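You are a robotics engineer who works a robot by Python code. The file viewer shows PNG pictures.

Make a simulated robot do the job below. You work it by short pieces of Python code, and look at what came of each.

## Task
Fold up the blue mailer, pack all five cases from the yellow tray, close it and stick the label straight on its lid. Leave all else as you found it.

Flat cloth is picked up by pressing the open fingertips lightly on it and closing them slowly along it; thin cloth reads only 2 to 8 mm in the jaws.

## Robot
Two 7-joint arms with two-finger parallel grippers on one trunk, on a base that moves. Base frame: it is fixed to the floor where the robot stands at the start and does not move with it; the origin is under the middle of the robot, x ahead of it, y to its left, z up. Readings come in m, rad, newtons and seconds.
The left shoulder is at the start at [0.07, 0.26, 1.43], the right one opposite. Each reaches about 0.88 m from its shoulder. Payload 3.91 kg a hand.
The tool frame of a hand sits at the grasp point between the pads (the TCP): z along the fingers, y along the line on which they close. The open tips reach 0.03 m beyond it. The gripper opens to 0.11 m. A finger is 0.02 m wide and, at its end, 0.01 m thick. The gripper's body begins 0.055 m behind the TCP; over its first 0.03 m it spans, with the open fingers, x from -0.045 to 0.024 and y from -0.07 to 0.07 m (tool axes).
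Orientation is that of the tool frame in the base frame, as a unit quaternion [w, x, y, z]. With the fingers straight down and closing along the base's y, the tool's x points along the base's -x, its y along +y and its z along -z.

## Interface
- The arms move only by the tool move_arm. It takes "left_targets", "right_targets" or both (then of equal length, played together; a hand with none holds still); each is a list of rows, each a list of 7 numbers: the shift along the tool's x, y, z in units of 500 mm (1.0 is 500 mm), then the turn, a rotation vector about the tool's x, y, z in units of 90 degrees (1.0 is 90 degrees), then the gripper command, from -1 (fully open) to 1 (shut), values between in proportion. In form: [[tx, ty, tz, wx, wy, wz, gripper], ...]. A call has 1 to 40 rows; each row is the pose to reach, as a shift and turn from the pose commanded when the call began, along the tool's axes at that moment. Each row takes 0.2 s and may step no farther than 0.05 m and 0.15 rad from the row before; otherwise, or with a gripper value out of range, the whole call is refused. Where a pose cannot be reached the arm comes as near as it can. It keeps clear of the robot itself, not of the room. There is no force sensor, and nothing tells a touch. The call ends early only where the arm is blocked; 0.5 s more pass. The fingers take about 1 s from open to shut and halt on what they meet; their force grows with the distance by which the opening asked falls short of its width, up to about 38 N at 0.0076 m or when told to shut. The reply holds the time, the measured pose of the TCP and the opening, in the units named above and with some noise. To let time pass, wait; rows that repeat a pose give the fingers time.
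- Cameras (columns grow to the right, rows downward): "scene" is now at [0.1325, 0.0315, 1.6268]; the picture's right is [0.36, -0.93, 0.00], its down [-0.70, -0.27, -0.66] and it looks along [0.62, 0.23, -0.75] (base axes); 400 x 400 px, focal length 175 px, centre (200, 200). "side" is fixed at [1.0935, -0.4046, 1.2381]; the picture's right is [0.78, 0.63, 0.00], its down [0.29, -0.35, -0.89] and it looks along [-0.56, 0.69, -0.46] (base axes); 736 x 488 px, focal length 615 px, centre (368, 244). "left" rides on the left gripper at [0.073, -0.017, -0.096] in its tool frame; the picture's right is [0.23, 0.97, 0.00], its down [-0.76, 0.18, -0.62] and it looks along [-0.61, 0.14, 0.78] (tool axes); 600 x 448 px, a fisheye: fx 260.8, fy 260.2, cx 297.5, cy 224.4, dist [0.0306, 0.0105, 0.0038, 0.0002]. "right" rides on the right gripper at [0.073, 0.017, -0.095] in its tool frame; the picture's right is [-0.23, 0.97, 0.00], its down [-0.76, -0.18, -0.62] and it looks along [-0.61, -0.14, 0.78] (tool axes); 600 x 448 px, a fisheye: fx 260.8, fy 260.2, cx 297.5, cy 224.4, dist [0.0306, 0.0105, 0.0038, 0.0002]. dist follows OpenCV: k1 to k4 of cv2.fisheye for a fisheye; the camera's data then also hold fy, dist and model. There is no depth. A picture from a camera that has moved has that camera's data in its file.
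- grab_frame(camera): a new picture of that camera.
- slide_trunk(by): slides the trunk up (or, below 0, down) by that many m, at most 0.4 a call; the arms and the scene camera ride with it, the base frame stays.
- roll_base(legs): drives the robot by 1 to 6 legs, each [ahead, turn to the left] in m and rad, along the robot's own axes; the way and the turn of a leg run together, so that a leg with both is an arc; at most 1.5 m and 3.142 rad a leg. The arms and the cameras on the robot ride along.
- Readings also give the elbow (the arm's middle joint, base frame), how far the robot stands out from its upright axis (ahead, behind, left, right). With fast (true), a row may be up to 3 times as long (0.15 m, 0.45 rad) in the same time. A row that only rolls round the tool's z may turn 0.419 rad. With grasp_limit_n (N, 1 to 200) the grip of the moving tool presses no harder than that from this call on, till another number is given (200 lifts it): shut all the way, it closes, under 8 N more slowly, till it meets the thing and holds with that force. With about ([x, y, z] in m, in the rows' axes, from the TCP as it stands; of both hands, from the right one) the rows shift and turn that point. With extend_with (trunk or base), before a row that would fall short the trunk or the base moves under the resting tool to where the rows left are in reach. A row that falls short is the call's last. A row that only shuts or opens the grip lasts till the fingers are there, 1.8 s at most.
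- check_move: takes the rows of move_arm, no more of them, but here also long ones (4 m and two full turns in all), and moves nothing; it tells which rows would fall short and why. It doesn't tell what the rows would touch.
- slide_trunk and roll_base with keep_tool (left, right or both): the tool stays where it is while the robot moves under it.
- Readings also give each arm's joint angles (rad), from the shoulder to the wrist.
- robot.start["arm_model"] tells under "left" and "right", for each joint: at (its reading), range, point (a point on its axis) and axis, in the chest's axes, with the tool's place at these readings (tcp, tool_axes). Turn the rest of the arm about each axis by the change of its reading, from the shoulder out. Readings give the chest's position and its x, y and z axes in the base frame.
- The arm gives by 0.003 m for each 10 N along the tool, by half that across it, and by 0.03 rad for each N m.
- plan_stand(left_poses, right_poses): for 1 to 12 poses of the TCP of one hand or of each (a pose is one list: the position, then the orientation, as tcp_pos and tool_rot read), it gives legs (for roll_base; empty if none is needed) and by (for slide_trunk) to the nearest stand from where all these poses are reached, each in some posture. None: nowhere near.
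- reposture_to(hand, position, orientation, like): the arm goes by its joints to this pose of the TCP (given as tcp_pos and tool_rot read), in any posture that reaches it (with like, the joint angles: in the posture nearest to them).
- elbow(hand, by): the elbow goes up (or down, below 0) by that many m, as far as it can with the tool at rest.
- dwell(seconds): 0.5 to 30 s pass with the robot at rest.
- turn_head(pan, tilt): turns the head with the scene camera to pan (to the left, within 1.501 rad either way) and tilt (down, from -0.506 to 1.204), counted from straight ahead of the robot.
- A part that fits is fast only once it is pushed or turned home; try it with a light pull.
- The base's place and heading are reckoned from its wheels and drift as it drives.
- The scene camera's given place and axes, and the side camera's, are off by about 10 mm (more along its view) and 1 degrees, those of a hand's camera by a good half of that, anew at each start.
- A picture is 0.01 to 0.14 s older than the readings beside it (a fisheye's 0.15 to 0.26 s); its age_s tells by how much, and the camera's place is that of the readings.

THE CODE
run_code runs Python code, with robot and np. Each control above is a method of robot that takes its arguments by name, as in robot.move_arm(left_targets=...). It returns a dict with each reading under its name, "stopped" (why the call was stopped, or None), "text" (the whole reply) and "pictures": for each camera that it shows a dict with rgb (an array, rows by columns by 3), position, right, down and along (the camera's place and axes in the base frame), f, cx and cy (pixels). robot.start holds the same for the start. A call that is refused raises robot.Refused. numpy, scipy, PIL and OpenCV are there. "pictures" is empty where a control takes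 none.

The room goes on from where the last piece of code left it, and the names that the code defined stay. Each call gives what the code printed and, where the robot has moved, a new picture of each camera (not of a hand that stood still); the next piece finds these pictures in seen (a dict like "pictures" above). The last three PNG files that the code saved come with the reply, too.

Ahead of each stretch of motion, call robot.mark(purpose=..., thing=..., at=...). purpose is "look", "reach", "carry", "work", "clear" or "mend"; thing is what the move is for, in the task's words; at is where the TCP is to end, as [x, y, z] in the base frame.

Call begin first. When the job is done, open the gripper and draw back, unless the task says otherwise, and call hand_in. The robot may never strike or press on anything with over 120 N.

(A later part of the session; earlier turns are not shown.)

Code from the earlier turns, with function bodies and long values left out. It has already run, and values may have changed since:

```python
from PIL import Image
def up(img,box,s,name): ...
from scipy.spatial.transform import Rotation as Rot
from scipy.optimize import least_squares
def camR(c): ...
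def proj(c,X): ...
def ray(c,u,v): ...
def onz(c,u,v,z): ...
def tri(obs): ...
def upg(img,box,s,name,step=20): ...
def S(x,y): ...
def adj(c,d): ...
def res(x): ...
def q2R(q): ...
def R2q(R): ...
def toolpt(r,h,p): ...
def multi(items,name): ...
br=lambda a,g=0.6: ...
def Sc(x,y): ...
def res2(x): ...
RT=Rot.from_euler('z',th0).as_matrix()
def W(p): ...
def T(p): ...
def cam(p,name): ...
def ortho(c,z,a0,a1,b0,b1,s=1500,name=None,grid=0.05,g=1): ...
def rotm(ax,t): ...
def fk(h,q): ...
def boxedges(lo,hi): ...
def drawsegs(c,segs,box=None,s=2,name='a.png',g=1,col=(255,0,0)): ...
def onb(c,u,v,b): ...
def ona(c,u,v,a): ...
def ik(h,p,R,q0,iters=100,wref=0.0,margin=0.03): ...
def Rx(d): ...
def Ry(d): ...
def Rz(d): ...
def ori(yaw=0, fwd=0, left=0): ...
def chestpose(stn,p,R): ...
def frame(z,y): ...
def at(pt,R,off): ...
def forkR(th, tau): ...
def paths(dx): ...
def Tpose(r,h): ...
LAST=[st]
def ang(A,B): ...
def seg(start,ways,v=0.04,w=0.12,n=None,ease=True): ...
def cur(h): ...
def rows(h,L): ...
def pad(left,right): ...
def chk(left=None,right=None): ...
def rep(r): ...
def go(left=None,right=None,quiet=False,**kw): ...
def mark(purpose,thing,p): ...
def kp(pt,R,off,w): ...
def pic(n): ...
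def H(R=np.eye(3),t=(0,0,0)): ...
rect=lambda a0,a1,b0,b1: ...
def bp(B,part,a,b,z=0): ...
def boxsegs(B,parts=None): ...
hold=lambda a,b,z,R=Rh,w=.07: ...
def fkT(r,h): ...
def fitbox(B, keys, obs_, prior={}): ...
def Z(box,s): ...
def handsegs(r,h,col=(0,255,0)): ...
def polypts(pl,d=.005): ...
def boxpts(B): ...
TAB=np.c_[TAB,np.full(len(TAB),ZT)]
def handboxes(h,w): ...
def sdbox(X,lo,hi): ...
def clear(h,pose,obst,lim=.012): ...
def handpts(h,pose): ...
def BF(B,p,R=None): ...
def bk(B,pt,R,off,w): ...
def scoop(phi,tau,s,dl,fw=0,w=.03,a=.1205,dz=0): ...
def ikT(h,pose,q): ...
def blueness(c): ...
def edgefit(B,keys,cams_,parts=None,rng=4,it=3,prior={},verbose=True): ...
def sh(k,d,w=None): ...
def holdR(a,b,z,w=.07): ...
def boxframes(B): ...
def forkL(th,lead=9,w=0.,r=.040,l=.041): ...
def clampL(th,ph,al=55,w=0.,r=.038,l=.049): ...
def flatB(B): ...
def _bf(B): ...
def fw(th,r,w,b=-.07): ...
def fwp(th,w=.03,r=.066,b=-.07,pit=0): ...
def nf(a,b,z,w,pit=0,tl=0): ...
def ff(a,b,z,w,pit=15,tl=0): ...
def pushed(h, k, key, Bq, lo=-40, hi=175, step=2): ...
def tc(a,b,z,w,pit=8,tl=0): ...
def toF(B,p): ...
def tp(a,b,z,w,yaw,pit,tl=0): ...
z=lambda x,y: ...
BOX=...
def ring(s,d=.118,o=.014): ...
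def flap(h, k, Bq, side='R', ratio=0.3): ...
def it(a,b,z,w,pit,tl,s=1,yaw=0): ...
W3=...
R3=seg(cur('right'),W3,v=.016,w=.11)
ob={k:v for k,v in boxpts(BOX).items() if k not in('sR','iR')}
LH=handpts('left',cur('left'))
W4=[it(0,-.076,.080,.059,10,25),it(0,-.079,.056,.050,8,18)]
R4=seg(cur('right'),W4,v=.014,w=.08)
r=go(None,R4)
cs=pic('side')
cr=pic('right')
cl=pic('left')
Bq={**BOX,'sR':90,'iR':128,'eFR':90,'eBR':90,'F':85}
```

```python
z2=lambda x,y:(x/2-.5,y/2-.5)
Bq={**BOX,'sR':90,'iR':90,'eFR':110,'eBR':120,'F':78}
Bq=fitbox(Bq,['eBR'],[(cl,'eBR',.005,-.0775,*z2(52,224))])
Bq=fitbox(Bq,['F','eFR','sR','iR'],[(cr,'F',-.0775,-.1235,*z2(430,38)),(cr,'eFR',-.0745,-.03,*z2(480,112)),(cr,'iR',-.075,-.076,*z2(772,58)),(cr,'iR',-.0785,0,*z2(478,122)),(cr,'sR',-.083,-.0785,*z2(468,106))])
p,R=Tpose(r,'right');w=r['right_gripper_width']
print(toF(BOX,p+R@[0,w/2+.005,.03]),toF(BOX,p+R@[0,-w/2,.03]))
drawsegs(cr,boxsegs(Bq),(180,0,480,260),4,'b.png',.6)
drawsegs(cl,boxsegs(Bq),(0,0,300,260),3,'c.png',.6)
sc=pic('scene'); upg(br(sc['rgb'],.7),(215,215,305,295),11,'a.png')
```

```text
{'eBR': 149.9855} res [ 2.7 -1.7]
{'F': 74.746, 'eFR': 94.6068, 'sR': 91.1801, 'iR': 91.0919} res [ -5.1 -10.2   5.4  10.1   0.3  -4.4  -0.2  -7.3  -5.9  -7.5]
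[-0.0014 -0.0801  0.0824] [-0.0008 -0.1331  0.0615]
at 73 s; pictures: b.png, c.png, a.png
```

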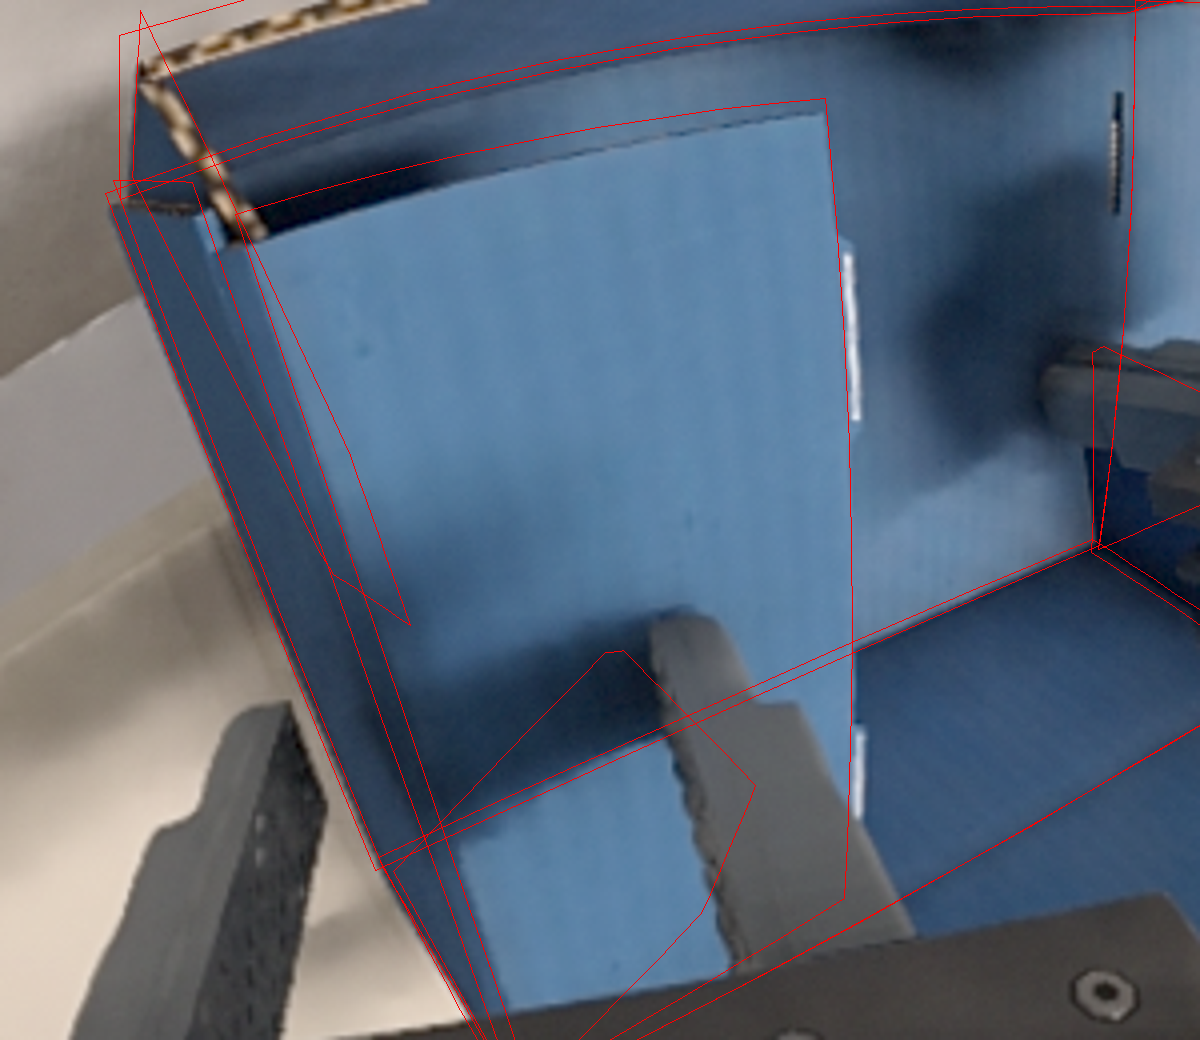

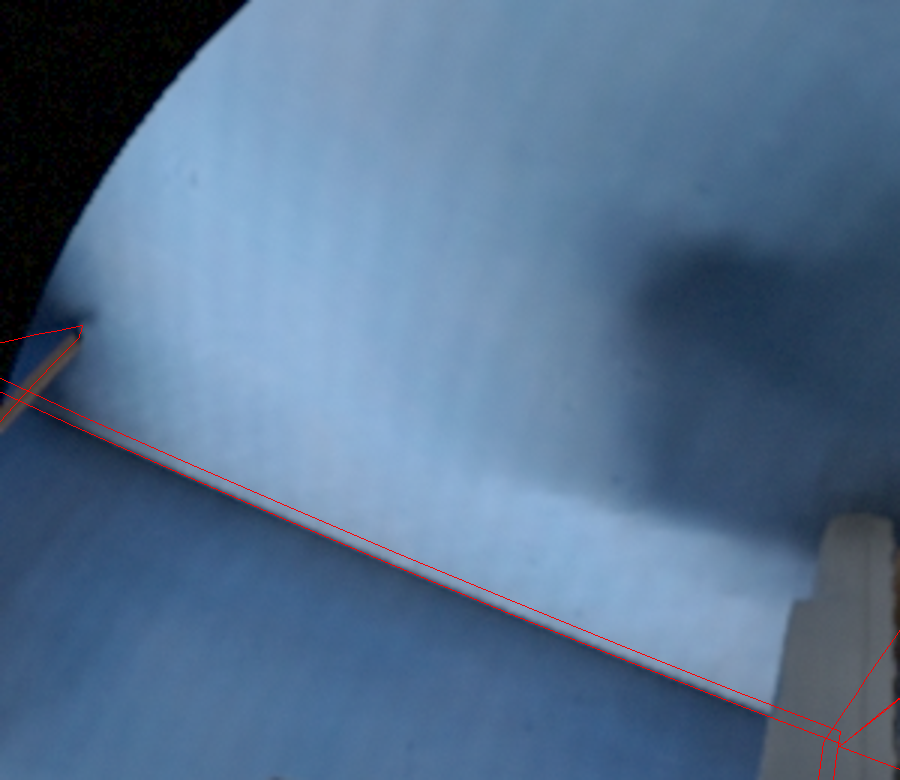

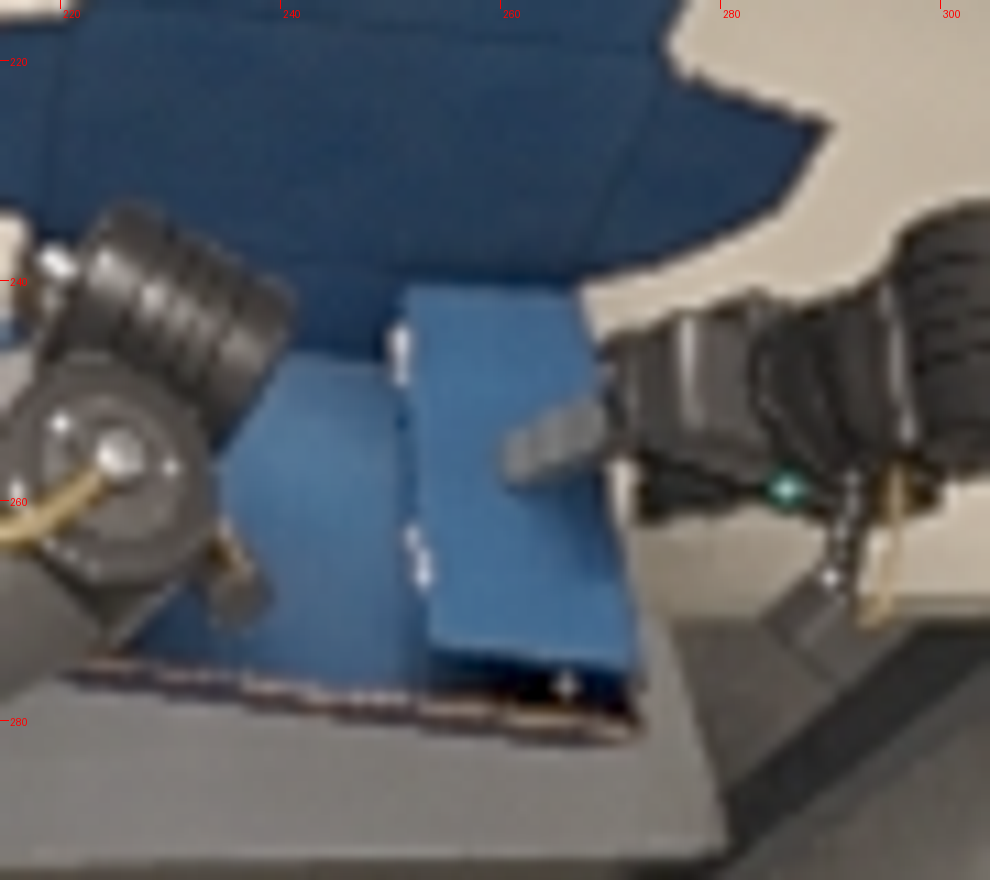

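```python
k1=it(0,-.079,.086,.052,9,21); k2=it(0,-.087,.088,.052,9,21)
R5=seg(cur('right'),[k1],n=2,ease=False)+[k2]
mark('mend','blue mailer: free the back-right ear',k2[0])
r=go(None,R5)
cs=pic('side'); cr=pic('right'); cl=pic('left')
Bq={**BOX,'sR':86,'iR':85,'eFR':88,'eBR':88,'F':75}
drawsegs(cs,boxsegs(Bq),(50,250,230,400),6,'a.png',.7)
Image.fromarray(br(cr['rgb'],.6)).resize((1200,896),Image.BICUBIC).save('b.png')
Image.fromarray(br(cl['rgb'],.6)).save('c.png')
```

```text
t 74.7 stopped None chest z 1.4309
  left [-0.0932  0.0619  0.8332] off mm [ 0.8 -0.8  9.5] deg [ 0.9 -0.3  0.1] w 0.0022 q [ 0.34 -0.12 -0.72  1.08  0.55 -1.33  0.78] el [-0.32  0.28  1.09]
  right [-0.1441 -0.1563  0.9081] off mm [-0.6 -1.5  0.3] deg [0.  0.1 0. ] w 0.0524 q [ 0.69  0.34 -0.76  1.15 -1.24 -0.55  1.62] el [-0.43 -0.28  1.16]
at 75 s; pictures: scene, right, side, a.png, b.png, c.png
```

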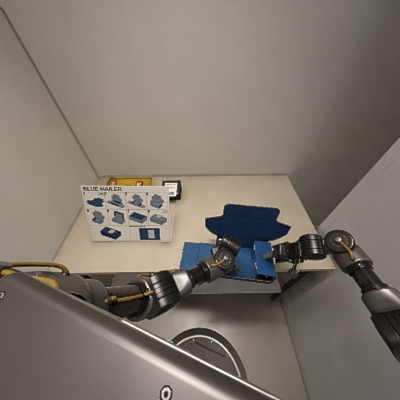

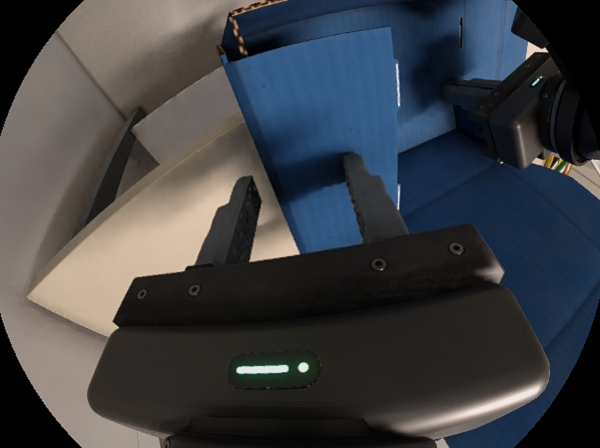

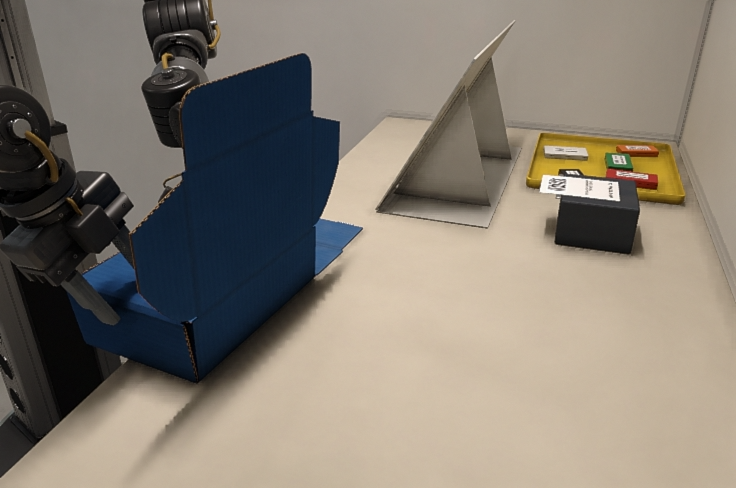

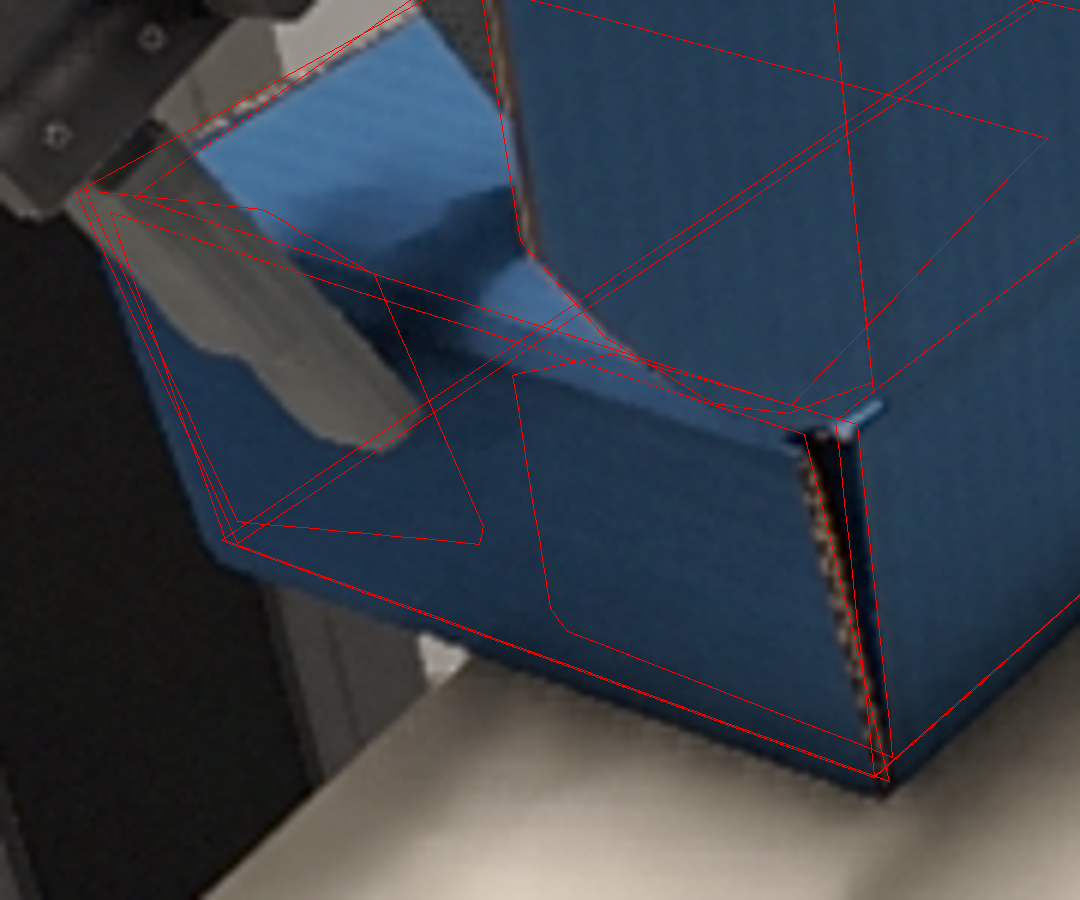

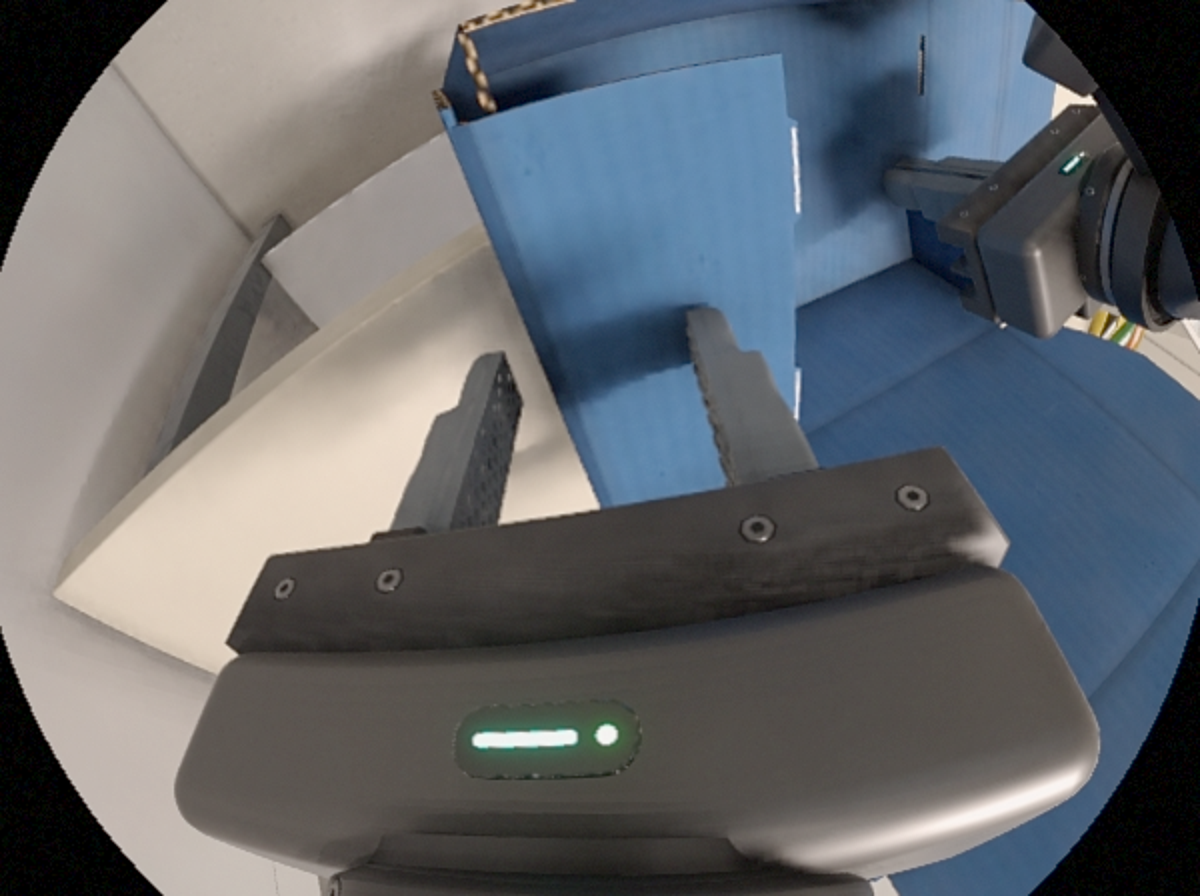

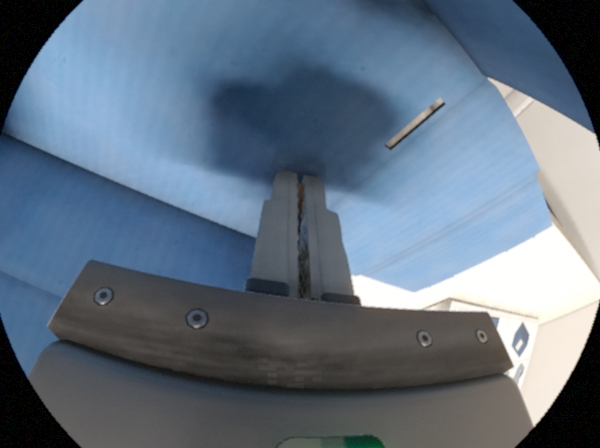

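```python
k1=it(0,-.088,.068,.042,9,17)
R6=seg(cur('right'),[k1],n=3,ease=False)
mark('work','blue mailer: roll the right side wall over the ears',k1[0])
r=go(None,R6)
cs=pic('side'); cr=pic('right')
Bq={**BOX,'sR':85,'iR':115,'eFR':88,'eBR':88,'F':80}
drawsegs(cs,boxsegs(Bq),(50,250,230,400),6,'a.png',.7)
Image.fromarray(br(cr['rgb'],.6)).resize((1200,896),Image.BICUBIC).save('b.png')
```

```text
t 75.8 stopped None chest z 1.4313
  left [-0.0932  0.0619  0.8332] off mm [ 0.8 -0.8  9.5] deg [ 0.9 -0.3  0.1] w 0.0022 q [ 0.34 -0.12 -0.71  1.08  0.55 -1.32  0.78] el [-0.32  0.28  1.09]
  right [-0.1423 -0.1501  0.8982] off mm [ 0.4 -0.3  6.3] deg [ 1.4 -0.4  0.3] w 0.0434 q [ 0.69  0.32 -0.79  1.13 -1.21 -0.59  1.6 ] el [-0.43 -0.27  1.16]
at 76 s; pictures: scene, right, side, a.png, b.png
```

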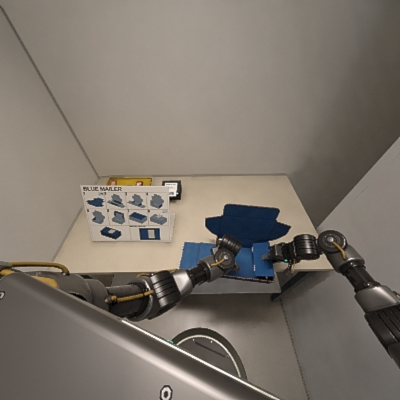

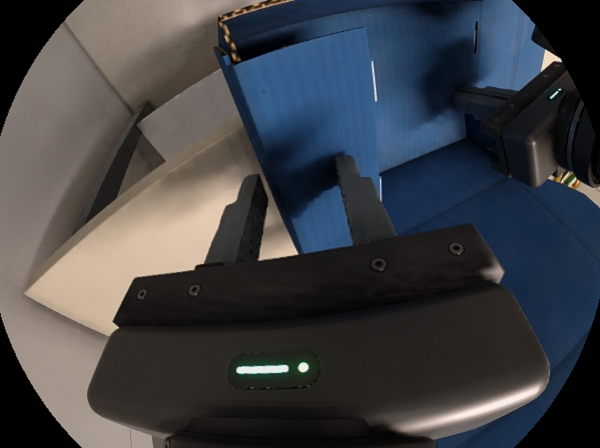

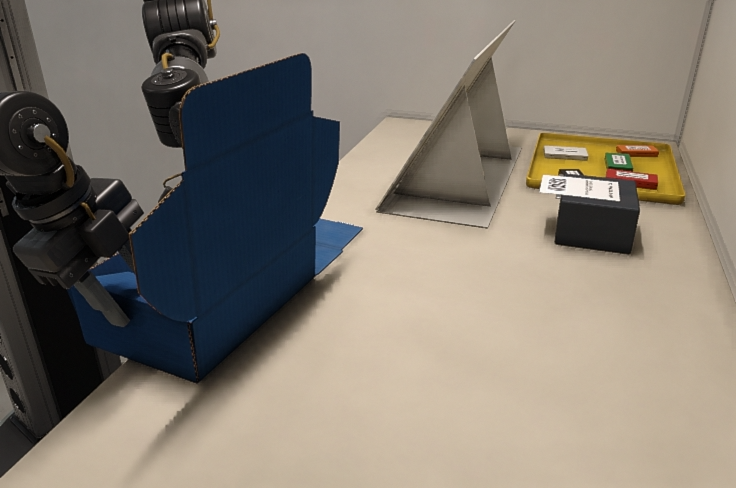

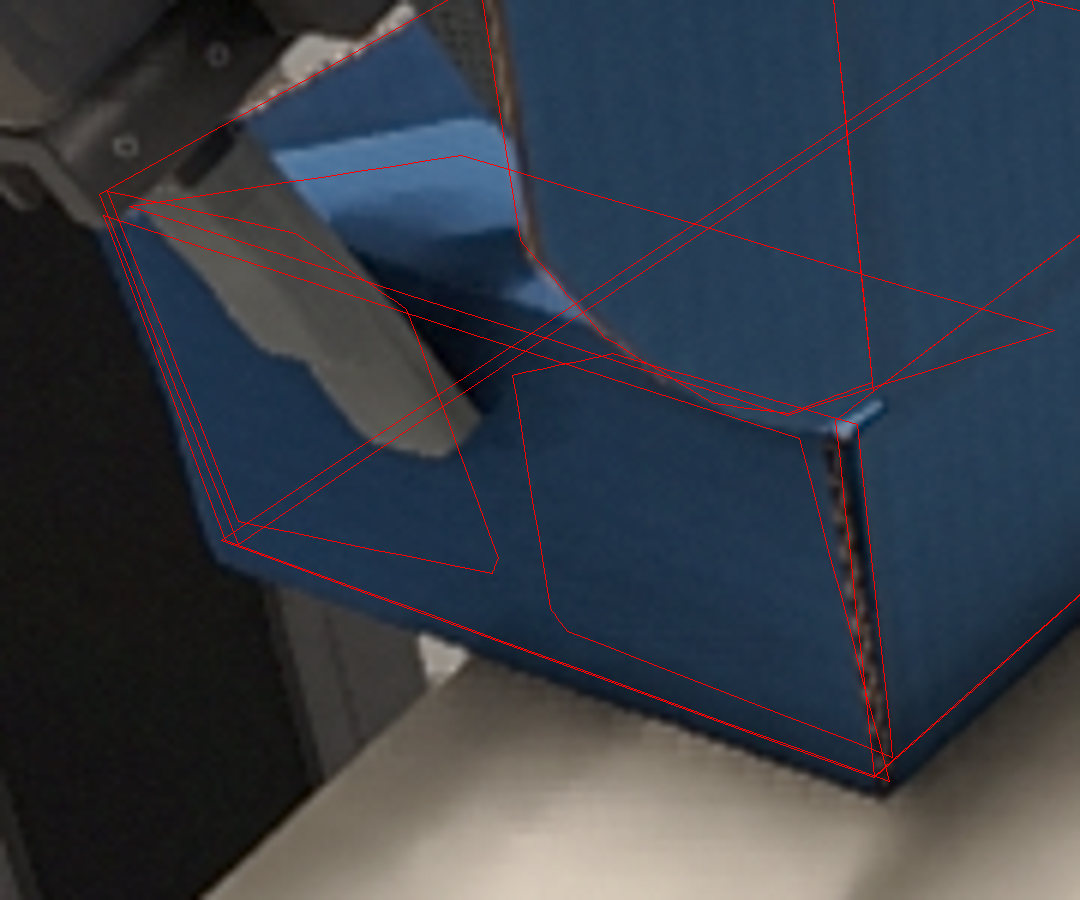

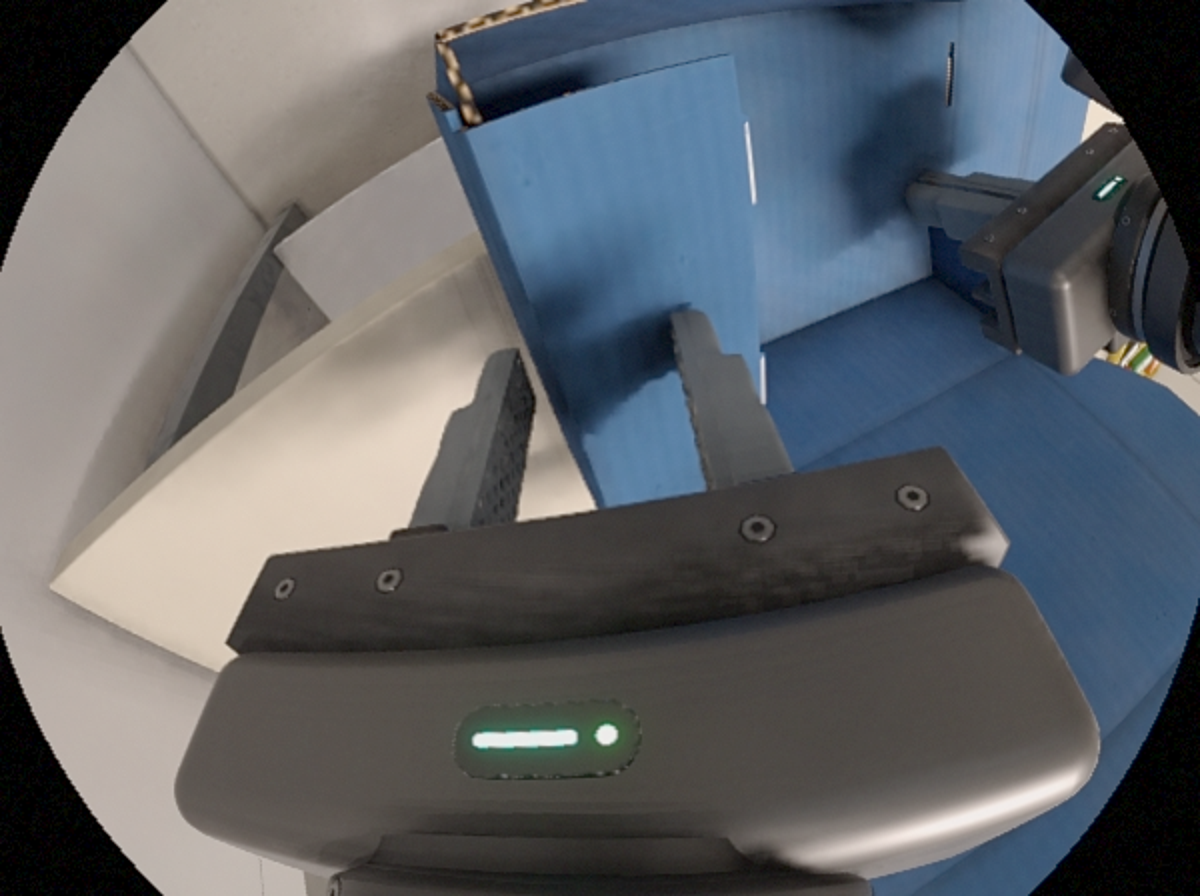

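```python
BOX=edgefit({**BOX,'sR':89,'iR':103},['a','b','yaw','B','lid'],[cs],parts=['B','lid','tuck','wL','wR','sL','iL','floor'])
cl=pic('left')
# local correction of the right camera from fixed floor corners and box points
import copy
def shiftcam(c,d,rv=(0,0,0)):
    c=dict(c);Q=Rot.from_rotvec(rv).as_matrix();c['position']=np.array(c['position'])+RT@np.array(d)
    for k in('right','down','along'):c[k]=Q@np.array(c[k])
    return c
print(cr.keys())
upg(br(cr['rgb'],.55),(200,0,320,90),10,'b.png',10)
upg(br(cs['rgb'],.6),(55,240,175,340),10,'a.png',10)
upg(br(cl['rgb'],.55),(400,0,600,200),5,'c.png',20)
```

```text
{'a': -0.1188, 'b': -0.0332, 'yaw': -7.5724, 'B': 86.563, 'lid': -0.4414} n 173 med 0.14
dict_keys(['position', 'right', 'down', 'along', 'f', 'cx', 'cy', 'fy', 'dist', 'model', 'age_s', 'rgb'])
at 77 s; pictures: b.png, a.png, c.png
```

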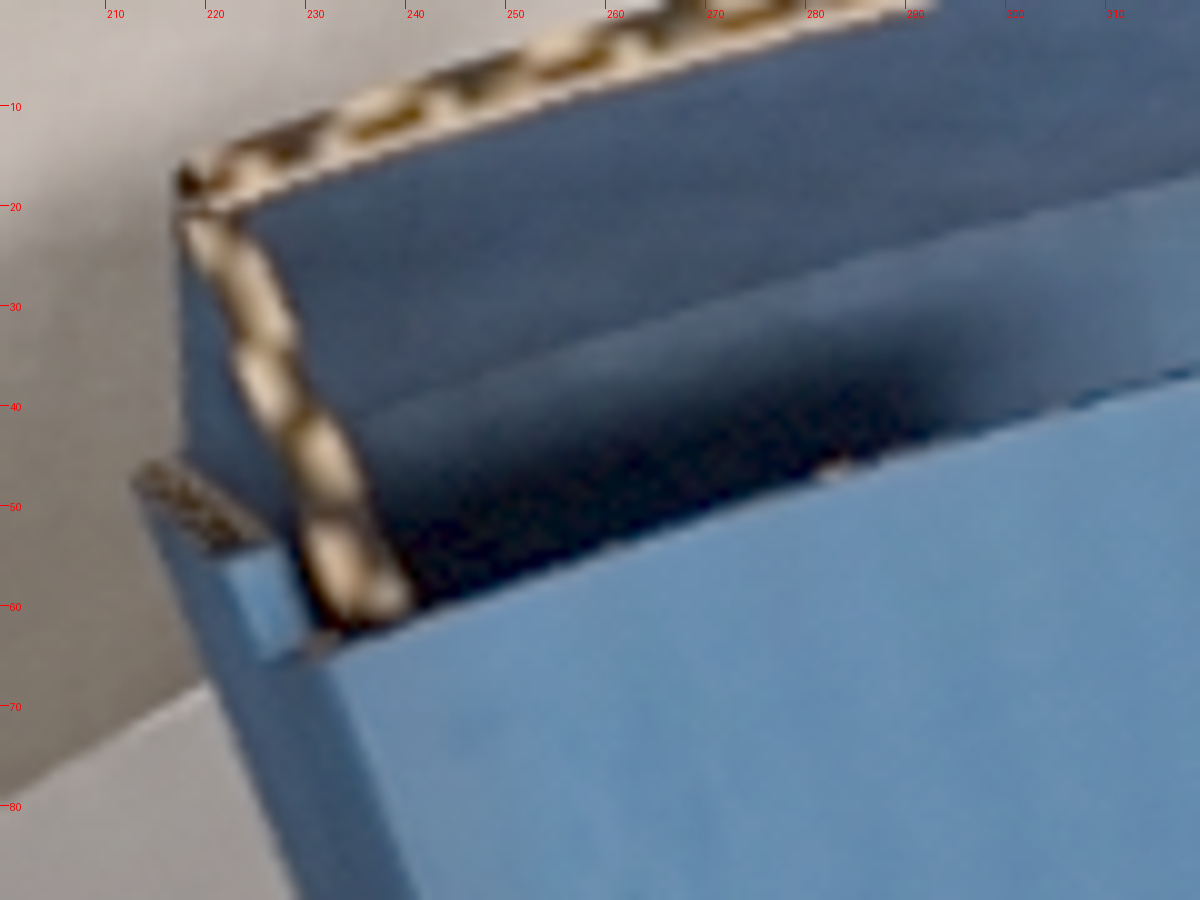

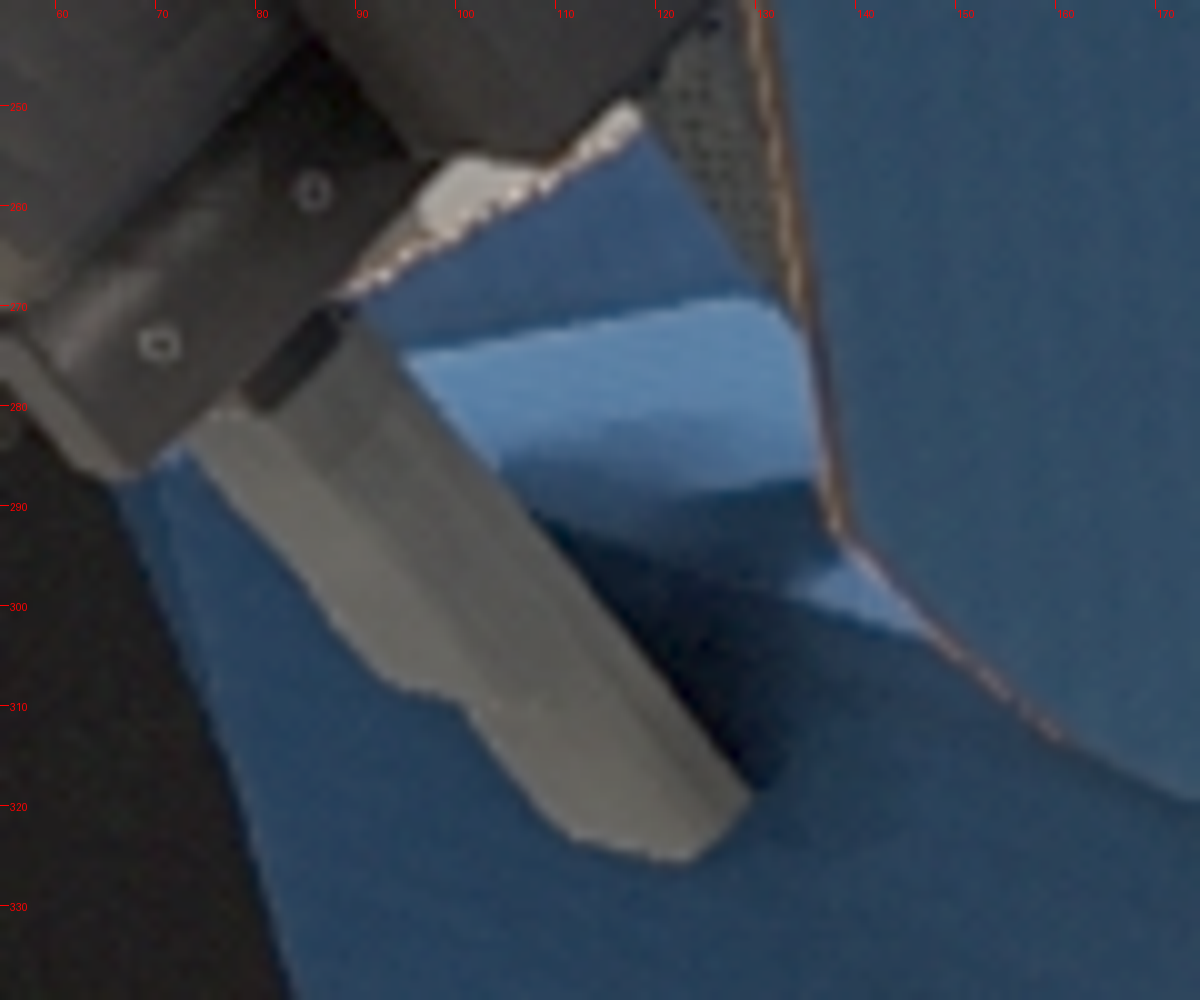

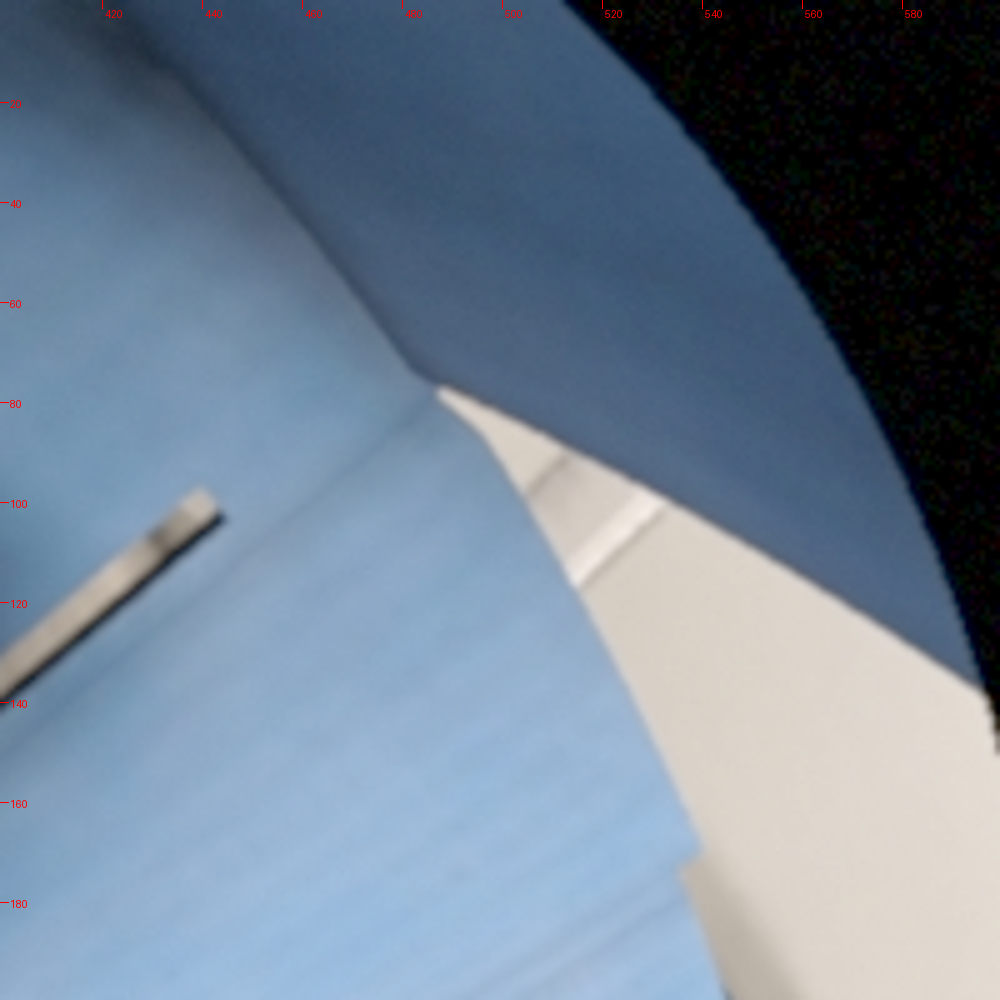

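```python
obsR=[('F',-.0775,-.1235,-.003,217.5,16.5),('sR',-.083,-.0785,-.003,222,55),('sR',-.083,0,-.003,213,48),('iR',-.0785,0,-.003,232,65.5),('iR',-.075,-.076,-.003,366,27.5)]
obsS=[('iR',-.075,-.076,-.003,128.5,269),('sR',.083,-.0785,-.003,187.3,322.5)]
def f(x):
    b={**BOX,'F':x[0],'eFR':x[1],'sR':x[2],'iR':x[3]};c=shiftcam(cr,x[4:7]);res=[]
    for pt,a,bb,zz,u,v in obsR: res+=list(proj(c,W(bp(b,pt,a,bb,zz)))[0]-(u,v))
    for pt,a,bb,zz,u,v in obsS: res+=list(2*(proj(cs,W(bp(b,pt,a,bb,zz)))[0]-(u,v)))
    l=x[7];res+=list(proj(c,W(bp(b,'eFR',-(.0765-l*.066),-l,-.0015)))[0]-(236,60))
    return res+list(x[4:7]/.004)
s=least_squares(f,[79,92,89,103,0,0,0,.018],x_scale=[1,1,1,1,.001,.001,.001,.001]);print(np.round(s.x,4),np.round(s.fun,1))
Bq={**BOX,'F':s.x[0],'eFR':s.x[1],'sR':s.x[2],'iR':s.x[3]}
fr=boxframes(Bq)
for e,sg in(('eFR',-1),('eBR',1)):
  for ang_ in ([Bq['eFR']] if sg<0 else [88,95,105]):
    for ab in((.0765,0),(.075,-.025),(.073,-.053)):
        P=bp({**Bq,e:ang_},e,sg*ab[0],ab[1],0);print(e,round(ang_),ab,'floor',np.round(toF(BOX,P),4),'in panel',np.round(np.linalg.inv(fr['iR'])@np.r_[P,1],4)[:3])
```

```text
[ 77.4412  90.2761  88.4872 107.4742  -0.0011  -0.0028   0.0074   0.0192] [-1.9  0.7 -3.9  2.6  0.1 -1.4  5.8 -2.6 -0.3  0.2  1.6 -0.6 -3.4  2.  -0.   0.  -0.3 -0.7  1.8]
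eFR 90 (0.0765, 0) floor [-0.0981 -0.1205  0.0727] in panel [-0.0981 -0.004   0.005 ]
eFR 90 (0.075, -0.025) floor [-0.0734 -0.1204  0.0766] in panel [-0.0734 -0.003   0.0011]
eFR 90 (0.073, -0.053) floor [-0.0457 -0.1202  0.0808] in panel [-0.0457 -0.002  -0.0029]
eBR 88 (0.0765, 0) floor [ 0.086  -0.1205  0.0744] in panel [ 0.086  -0.0035  0.0033]
eBR 88 (0.075, -0.025) floor [ 0.061  -0.1214  0.0744] in panel [ 0.061  -0.0027  0.0036]
eBR 88 (0.073, -0.053) floor [ 0.0329 -0.1224  0.074 ] in panel [ 0.0329 -0.0018  0.0041]
eBR 95 (0.0765, 0) floor [ 0.0863 -0.1205  0.0744] in panel [ 0.0863 -0.0035  0.0033]
eBR 95 (0.075, -0.025) floor [ 0.0613 -0.1183  0.0743] in panel [ 0.0613 -0.0056  0.0027]
eBR 95 (0.073, -0.053) floor [ 0.0333 -0.1159  0.074 ] in panel [ 0.0333 -0.0081  0.0024]
eBR 105 (0.0765, 0) floor [ 0.0866 -0.1206  0.0743] in panel [ 0.0866 -0.0035  0.0034]
eBR 105 (0.075, -0.025) floor [ 0.0624 -0.1141  0.0743] in panel [ 0.0624 -0.0097  0.0016]
eBR 105 (0.073, -0.053) floor [ 0.0353 -0.1069  0.0739] in panel [ 0.0353 -0.0168  0.    ]
at 77 s; pictures: none, as the robot has not moved
```

```python
BOX.update(F=77.4,eFR=90,eBR=90,sR=88,iR=88)
def tw(Pi,Po,pit=0,s=1):
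    Pi,Po=np.array(Pi,float),np.array(Po,float);d=np.linalg.norm(Pi-Po);y=(Pi-Po)/d
    z=np.array([0,0,-1.]);z-=y*(z@y);z/=np.linalg.norm(z);z=Rot.from_rotvec(-s*y*np.radians(pit)).apply(z)
    R=np.c_[np.cross(s*y,z),s*y,z];w=d-.005
    return bk(BOX,Po,R,[0,-s*w/2,.03],w)
def tips(k,s=1,B=None):
    B=B or BOX;return np.round(toF(B,k[0]+k[1]@[0,s*(k[2]/2+.005),.03]),4),np.round(toF(B,k[0]+k[1]@[0,-s*k[2]/2,.03]),4),round(k[2],4)
def meas(h): p,R=Tpose(LAST[0],h);return (p,R,LAST[0][h+'_gripper_width'])
print(tips(cur('right')),tips(meas('right')))
A=[tw((-.004,-.087,.088),(-.012,-.150,.064),7),tw((-.012,-.087,.088),(-.07,-.162,.060),0),tw((-.020,-.087,.088),(-.110,-.137,.058),-5),tw((-.014,-.087,.088),(-.0875,-.127,.058),-5)]
R7=seg(cur('right'),A,v=.02,w=.13)
ob={k:v for k,v in boxpts(BOX).items() if k not in('iR',)}
for k in R7: print(*tips(k),np.round(k[1][:,2],2),clear('right',k,{**ob,'L':LH},.012),clear('right',k,{'L':LH},.05))
chk(None,R7)
```

```text
(array([-0.0033, -0.0852,  0.068 ]), array([-0.0038, -0.1302,  0.0543]), 0.042) (array([-0.0029, -0.0843,  0.0754]), array([-0.0031, -0.1302,  0.06  ]), 0.0434)
[-0.0036 -0.0866  0.079 ] [-0.0068 -0.1407  0.0602] 0.0524 [ 0.2   0.29 -0.94] [] []
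[-0.0049 -0.0855  0.0889] [-0.0175 -0.1528  0.063 ] 0.0683 [ 0.21  0.3  -0.93] [] []
[-0.0068 -0.0837  0.0896] [-0.0313 -0.1581  0.0614] 0.0782 [ 0.21  0.27 -0.94] [] []
[-0.0088 -0.0839  0.089 ] [-0.0461 -0.1614  0.0607] 0.0855 [ 0.21  0.24 -0.95] [] []
[-0.0108 -0.0855  0.0882] [-0.0611 -0.1625  0.0603] 0.0911 [ 0.2   0.21 -0.96] [] []
[-0.0128 -0.0878  0.088 ] [-0.0755 -0.1608  0.0598] 0.0953 [ 0.2   0.2  -0.96] [] []
[-0.0151 -0.0888  0.088 ] [-0.0891 -0.1549  0.0593] 0.0983 [ 0.21  0.19 -0.96] [] []
[-0.0179 -0.089   0.088 ] [-0.102  -0.1462  0.0588] 0.1008 [ 0.22  0.18 -0.96] [] []
[-0.0177 -0.0866  0.0881] [-0.1011 -0.1324  0.0578] 0.0949 [ 0.25  0.19 -0.95] ['F:f- 10', 'eFR:f- 11'] []
[-0.014 -0.087  0.088] [-0.0875 -0.127   0.058 ] 0.0839 [ 0.28  0.2  -0.94] ['F:f- -3', 'F:F- 10', 'eFR:f- -1', 'eFR:F- 12', 'sR:f- 4'] []
check: every row is in reach
at 77 s; pictures: scene, right, side
```

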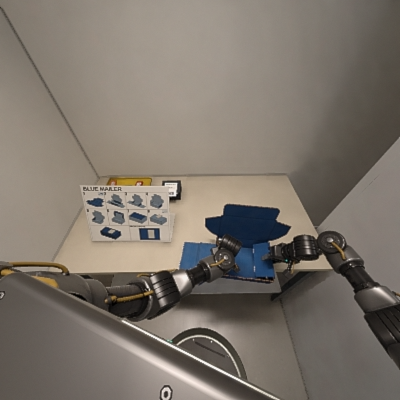

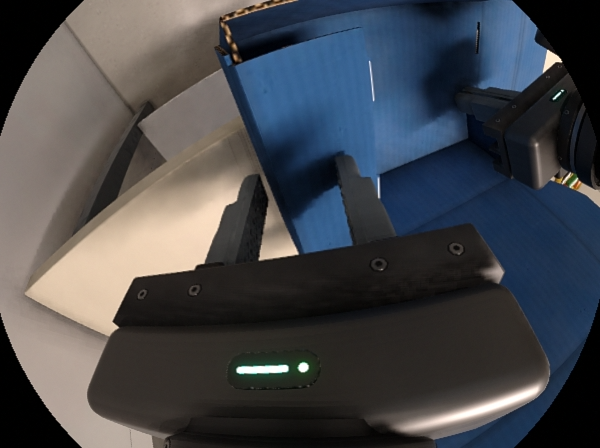

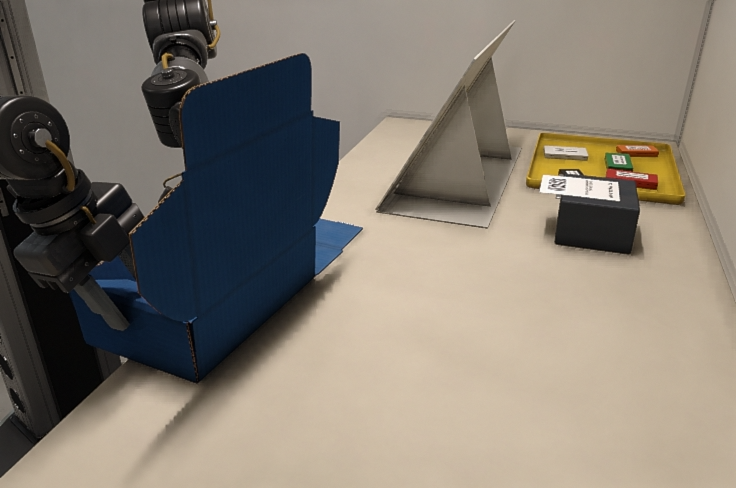

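```python
mark('mend','blue mailer: push the front wall upright',R7[-1][0])
r=go(None,R7+[R7[-1]])
print(tips(meas('right')))
cs=pic('side'); cr=pic('right')
Bq={**BOX,'sR':88,'iR':86,'F':85}
drawsegs(cs,boxsegs(Bq),(20,230,230,400),5.5,'a.png',.7)
Image.fromarray(br(cr['rgb'],.6)).resize((1200,896),Image.BICUBIC).save('b.png')
```

```text
t 79.0 stopped None chest z 1.43
  left [-0.0932  0.0618  0.8332] off mm [ 0.8 -0.9  9.5] deg [ 0.9 -0.3  0.1] w 0.0022 q [ 0.34 -0.12 -0.72  1.09  0.55 -1.33  0.78] el [-0.32  0.28  1.09]
  right [-0.1947 -0.1398  0.9025] off mm [-0.8 -0.3 -1. ] deg [-0.3 -0.   0. ] w 0.0843 q [ 0.47  0.38 -0.66  1.49 -1.23 -0.83  2.7 ] el [-0.5  -0.28  1.13]
(array([-0.0146, -0.0873,  0.087 ]), array([-0.0883, -0.1277,  0.057 ]), 0.0843)
at 79 s; pictures: scene, right, side, a.png, b.png
```

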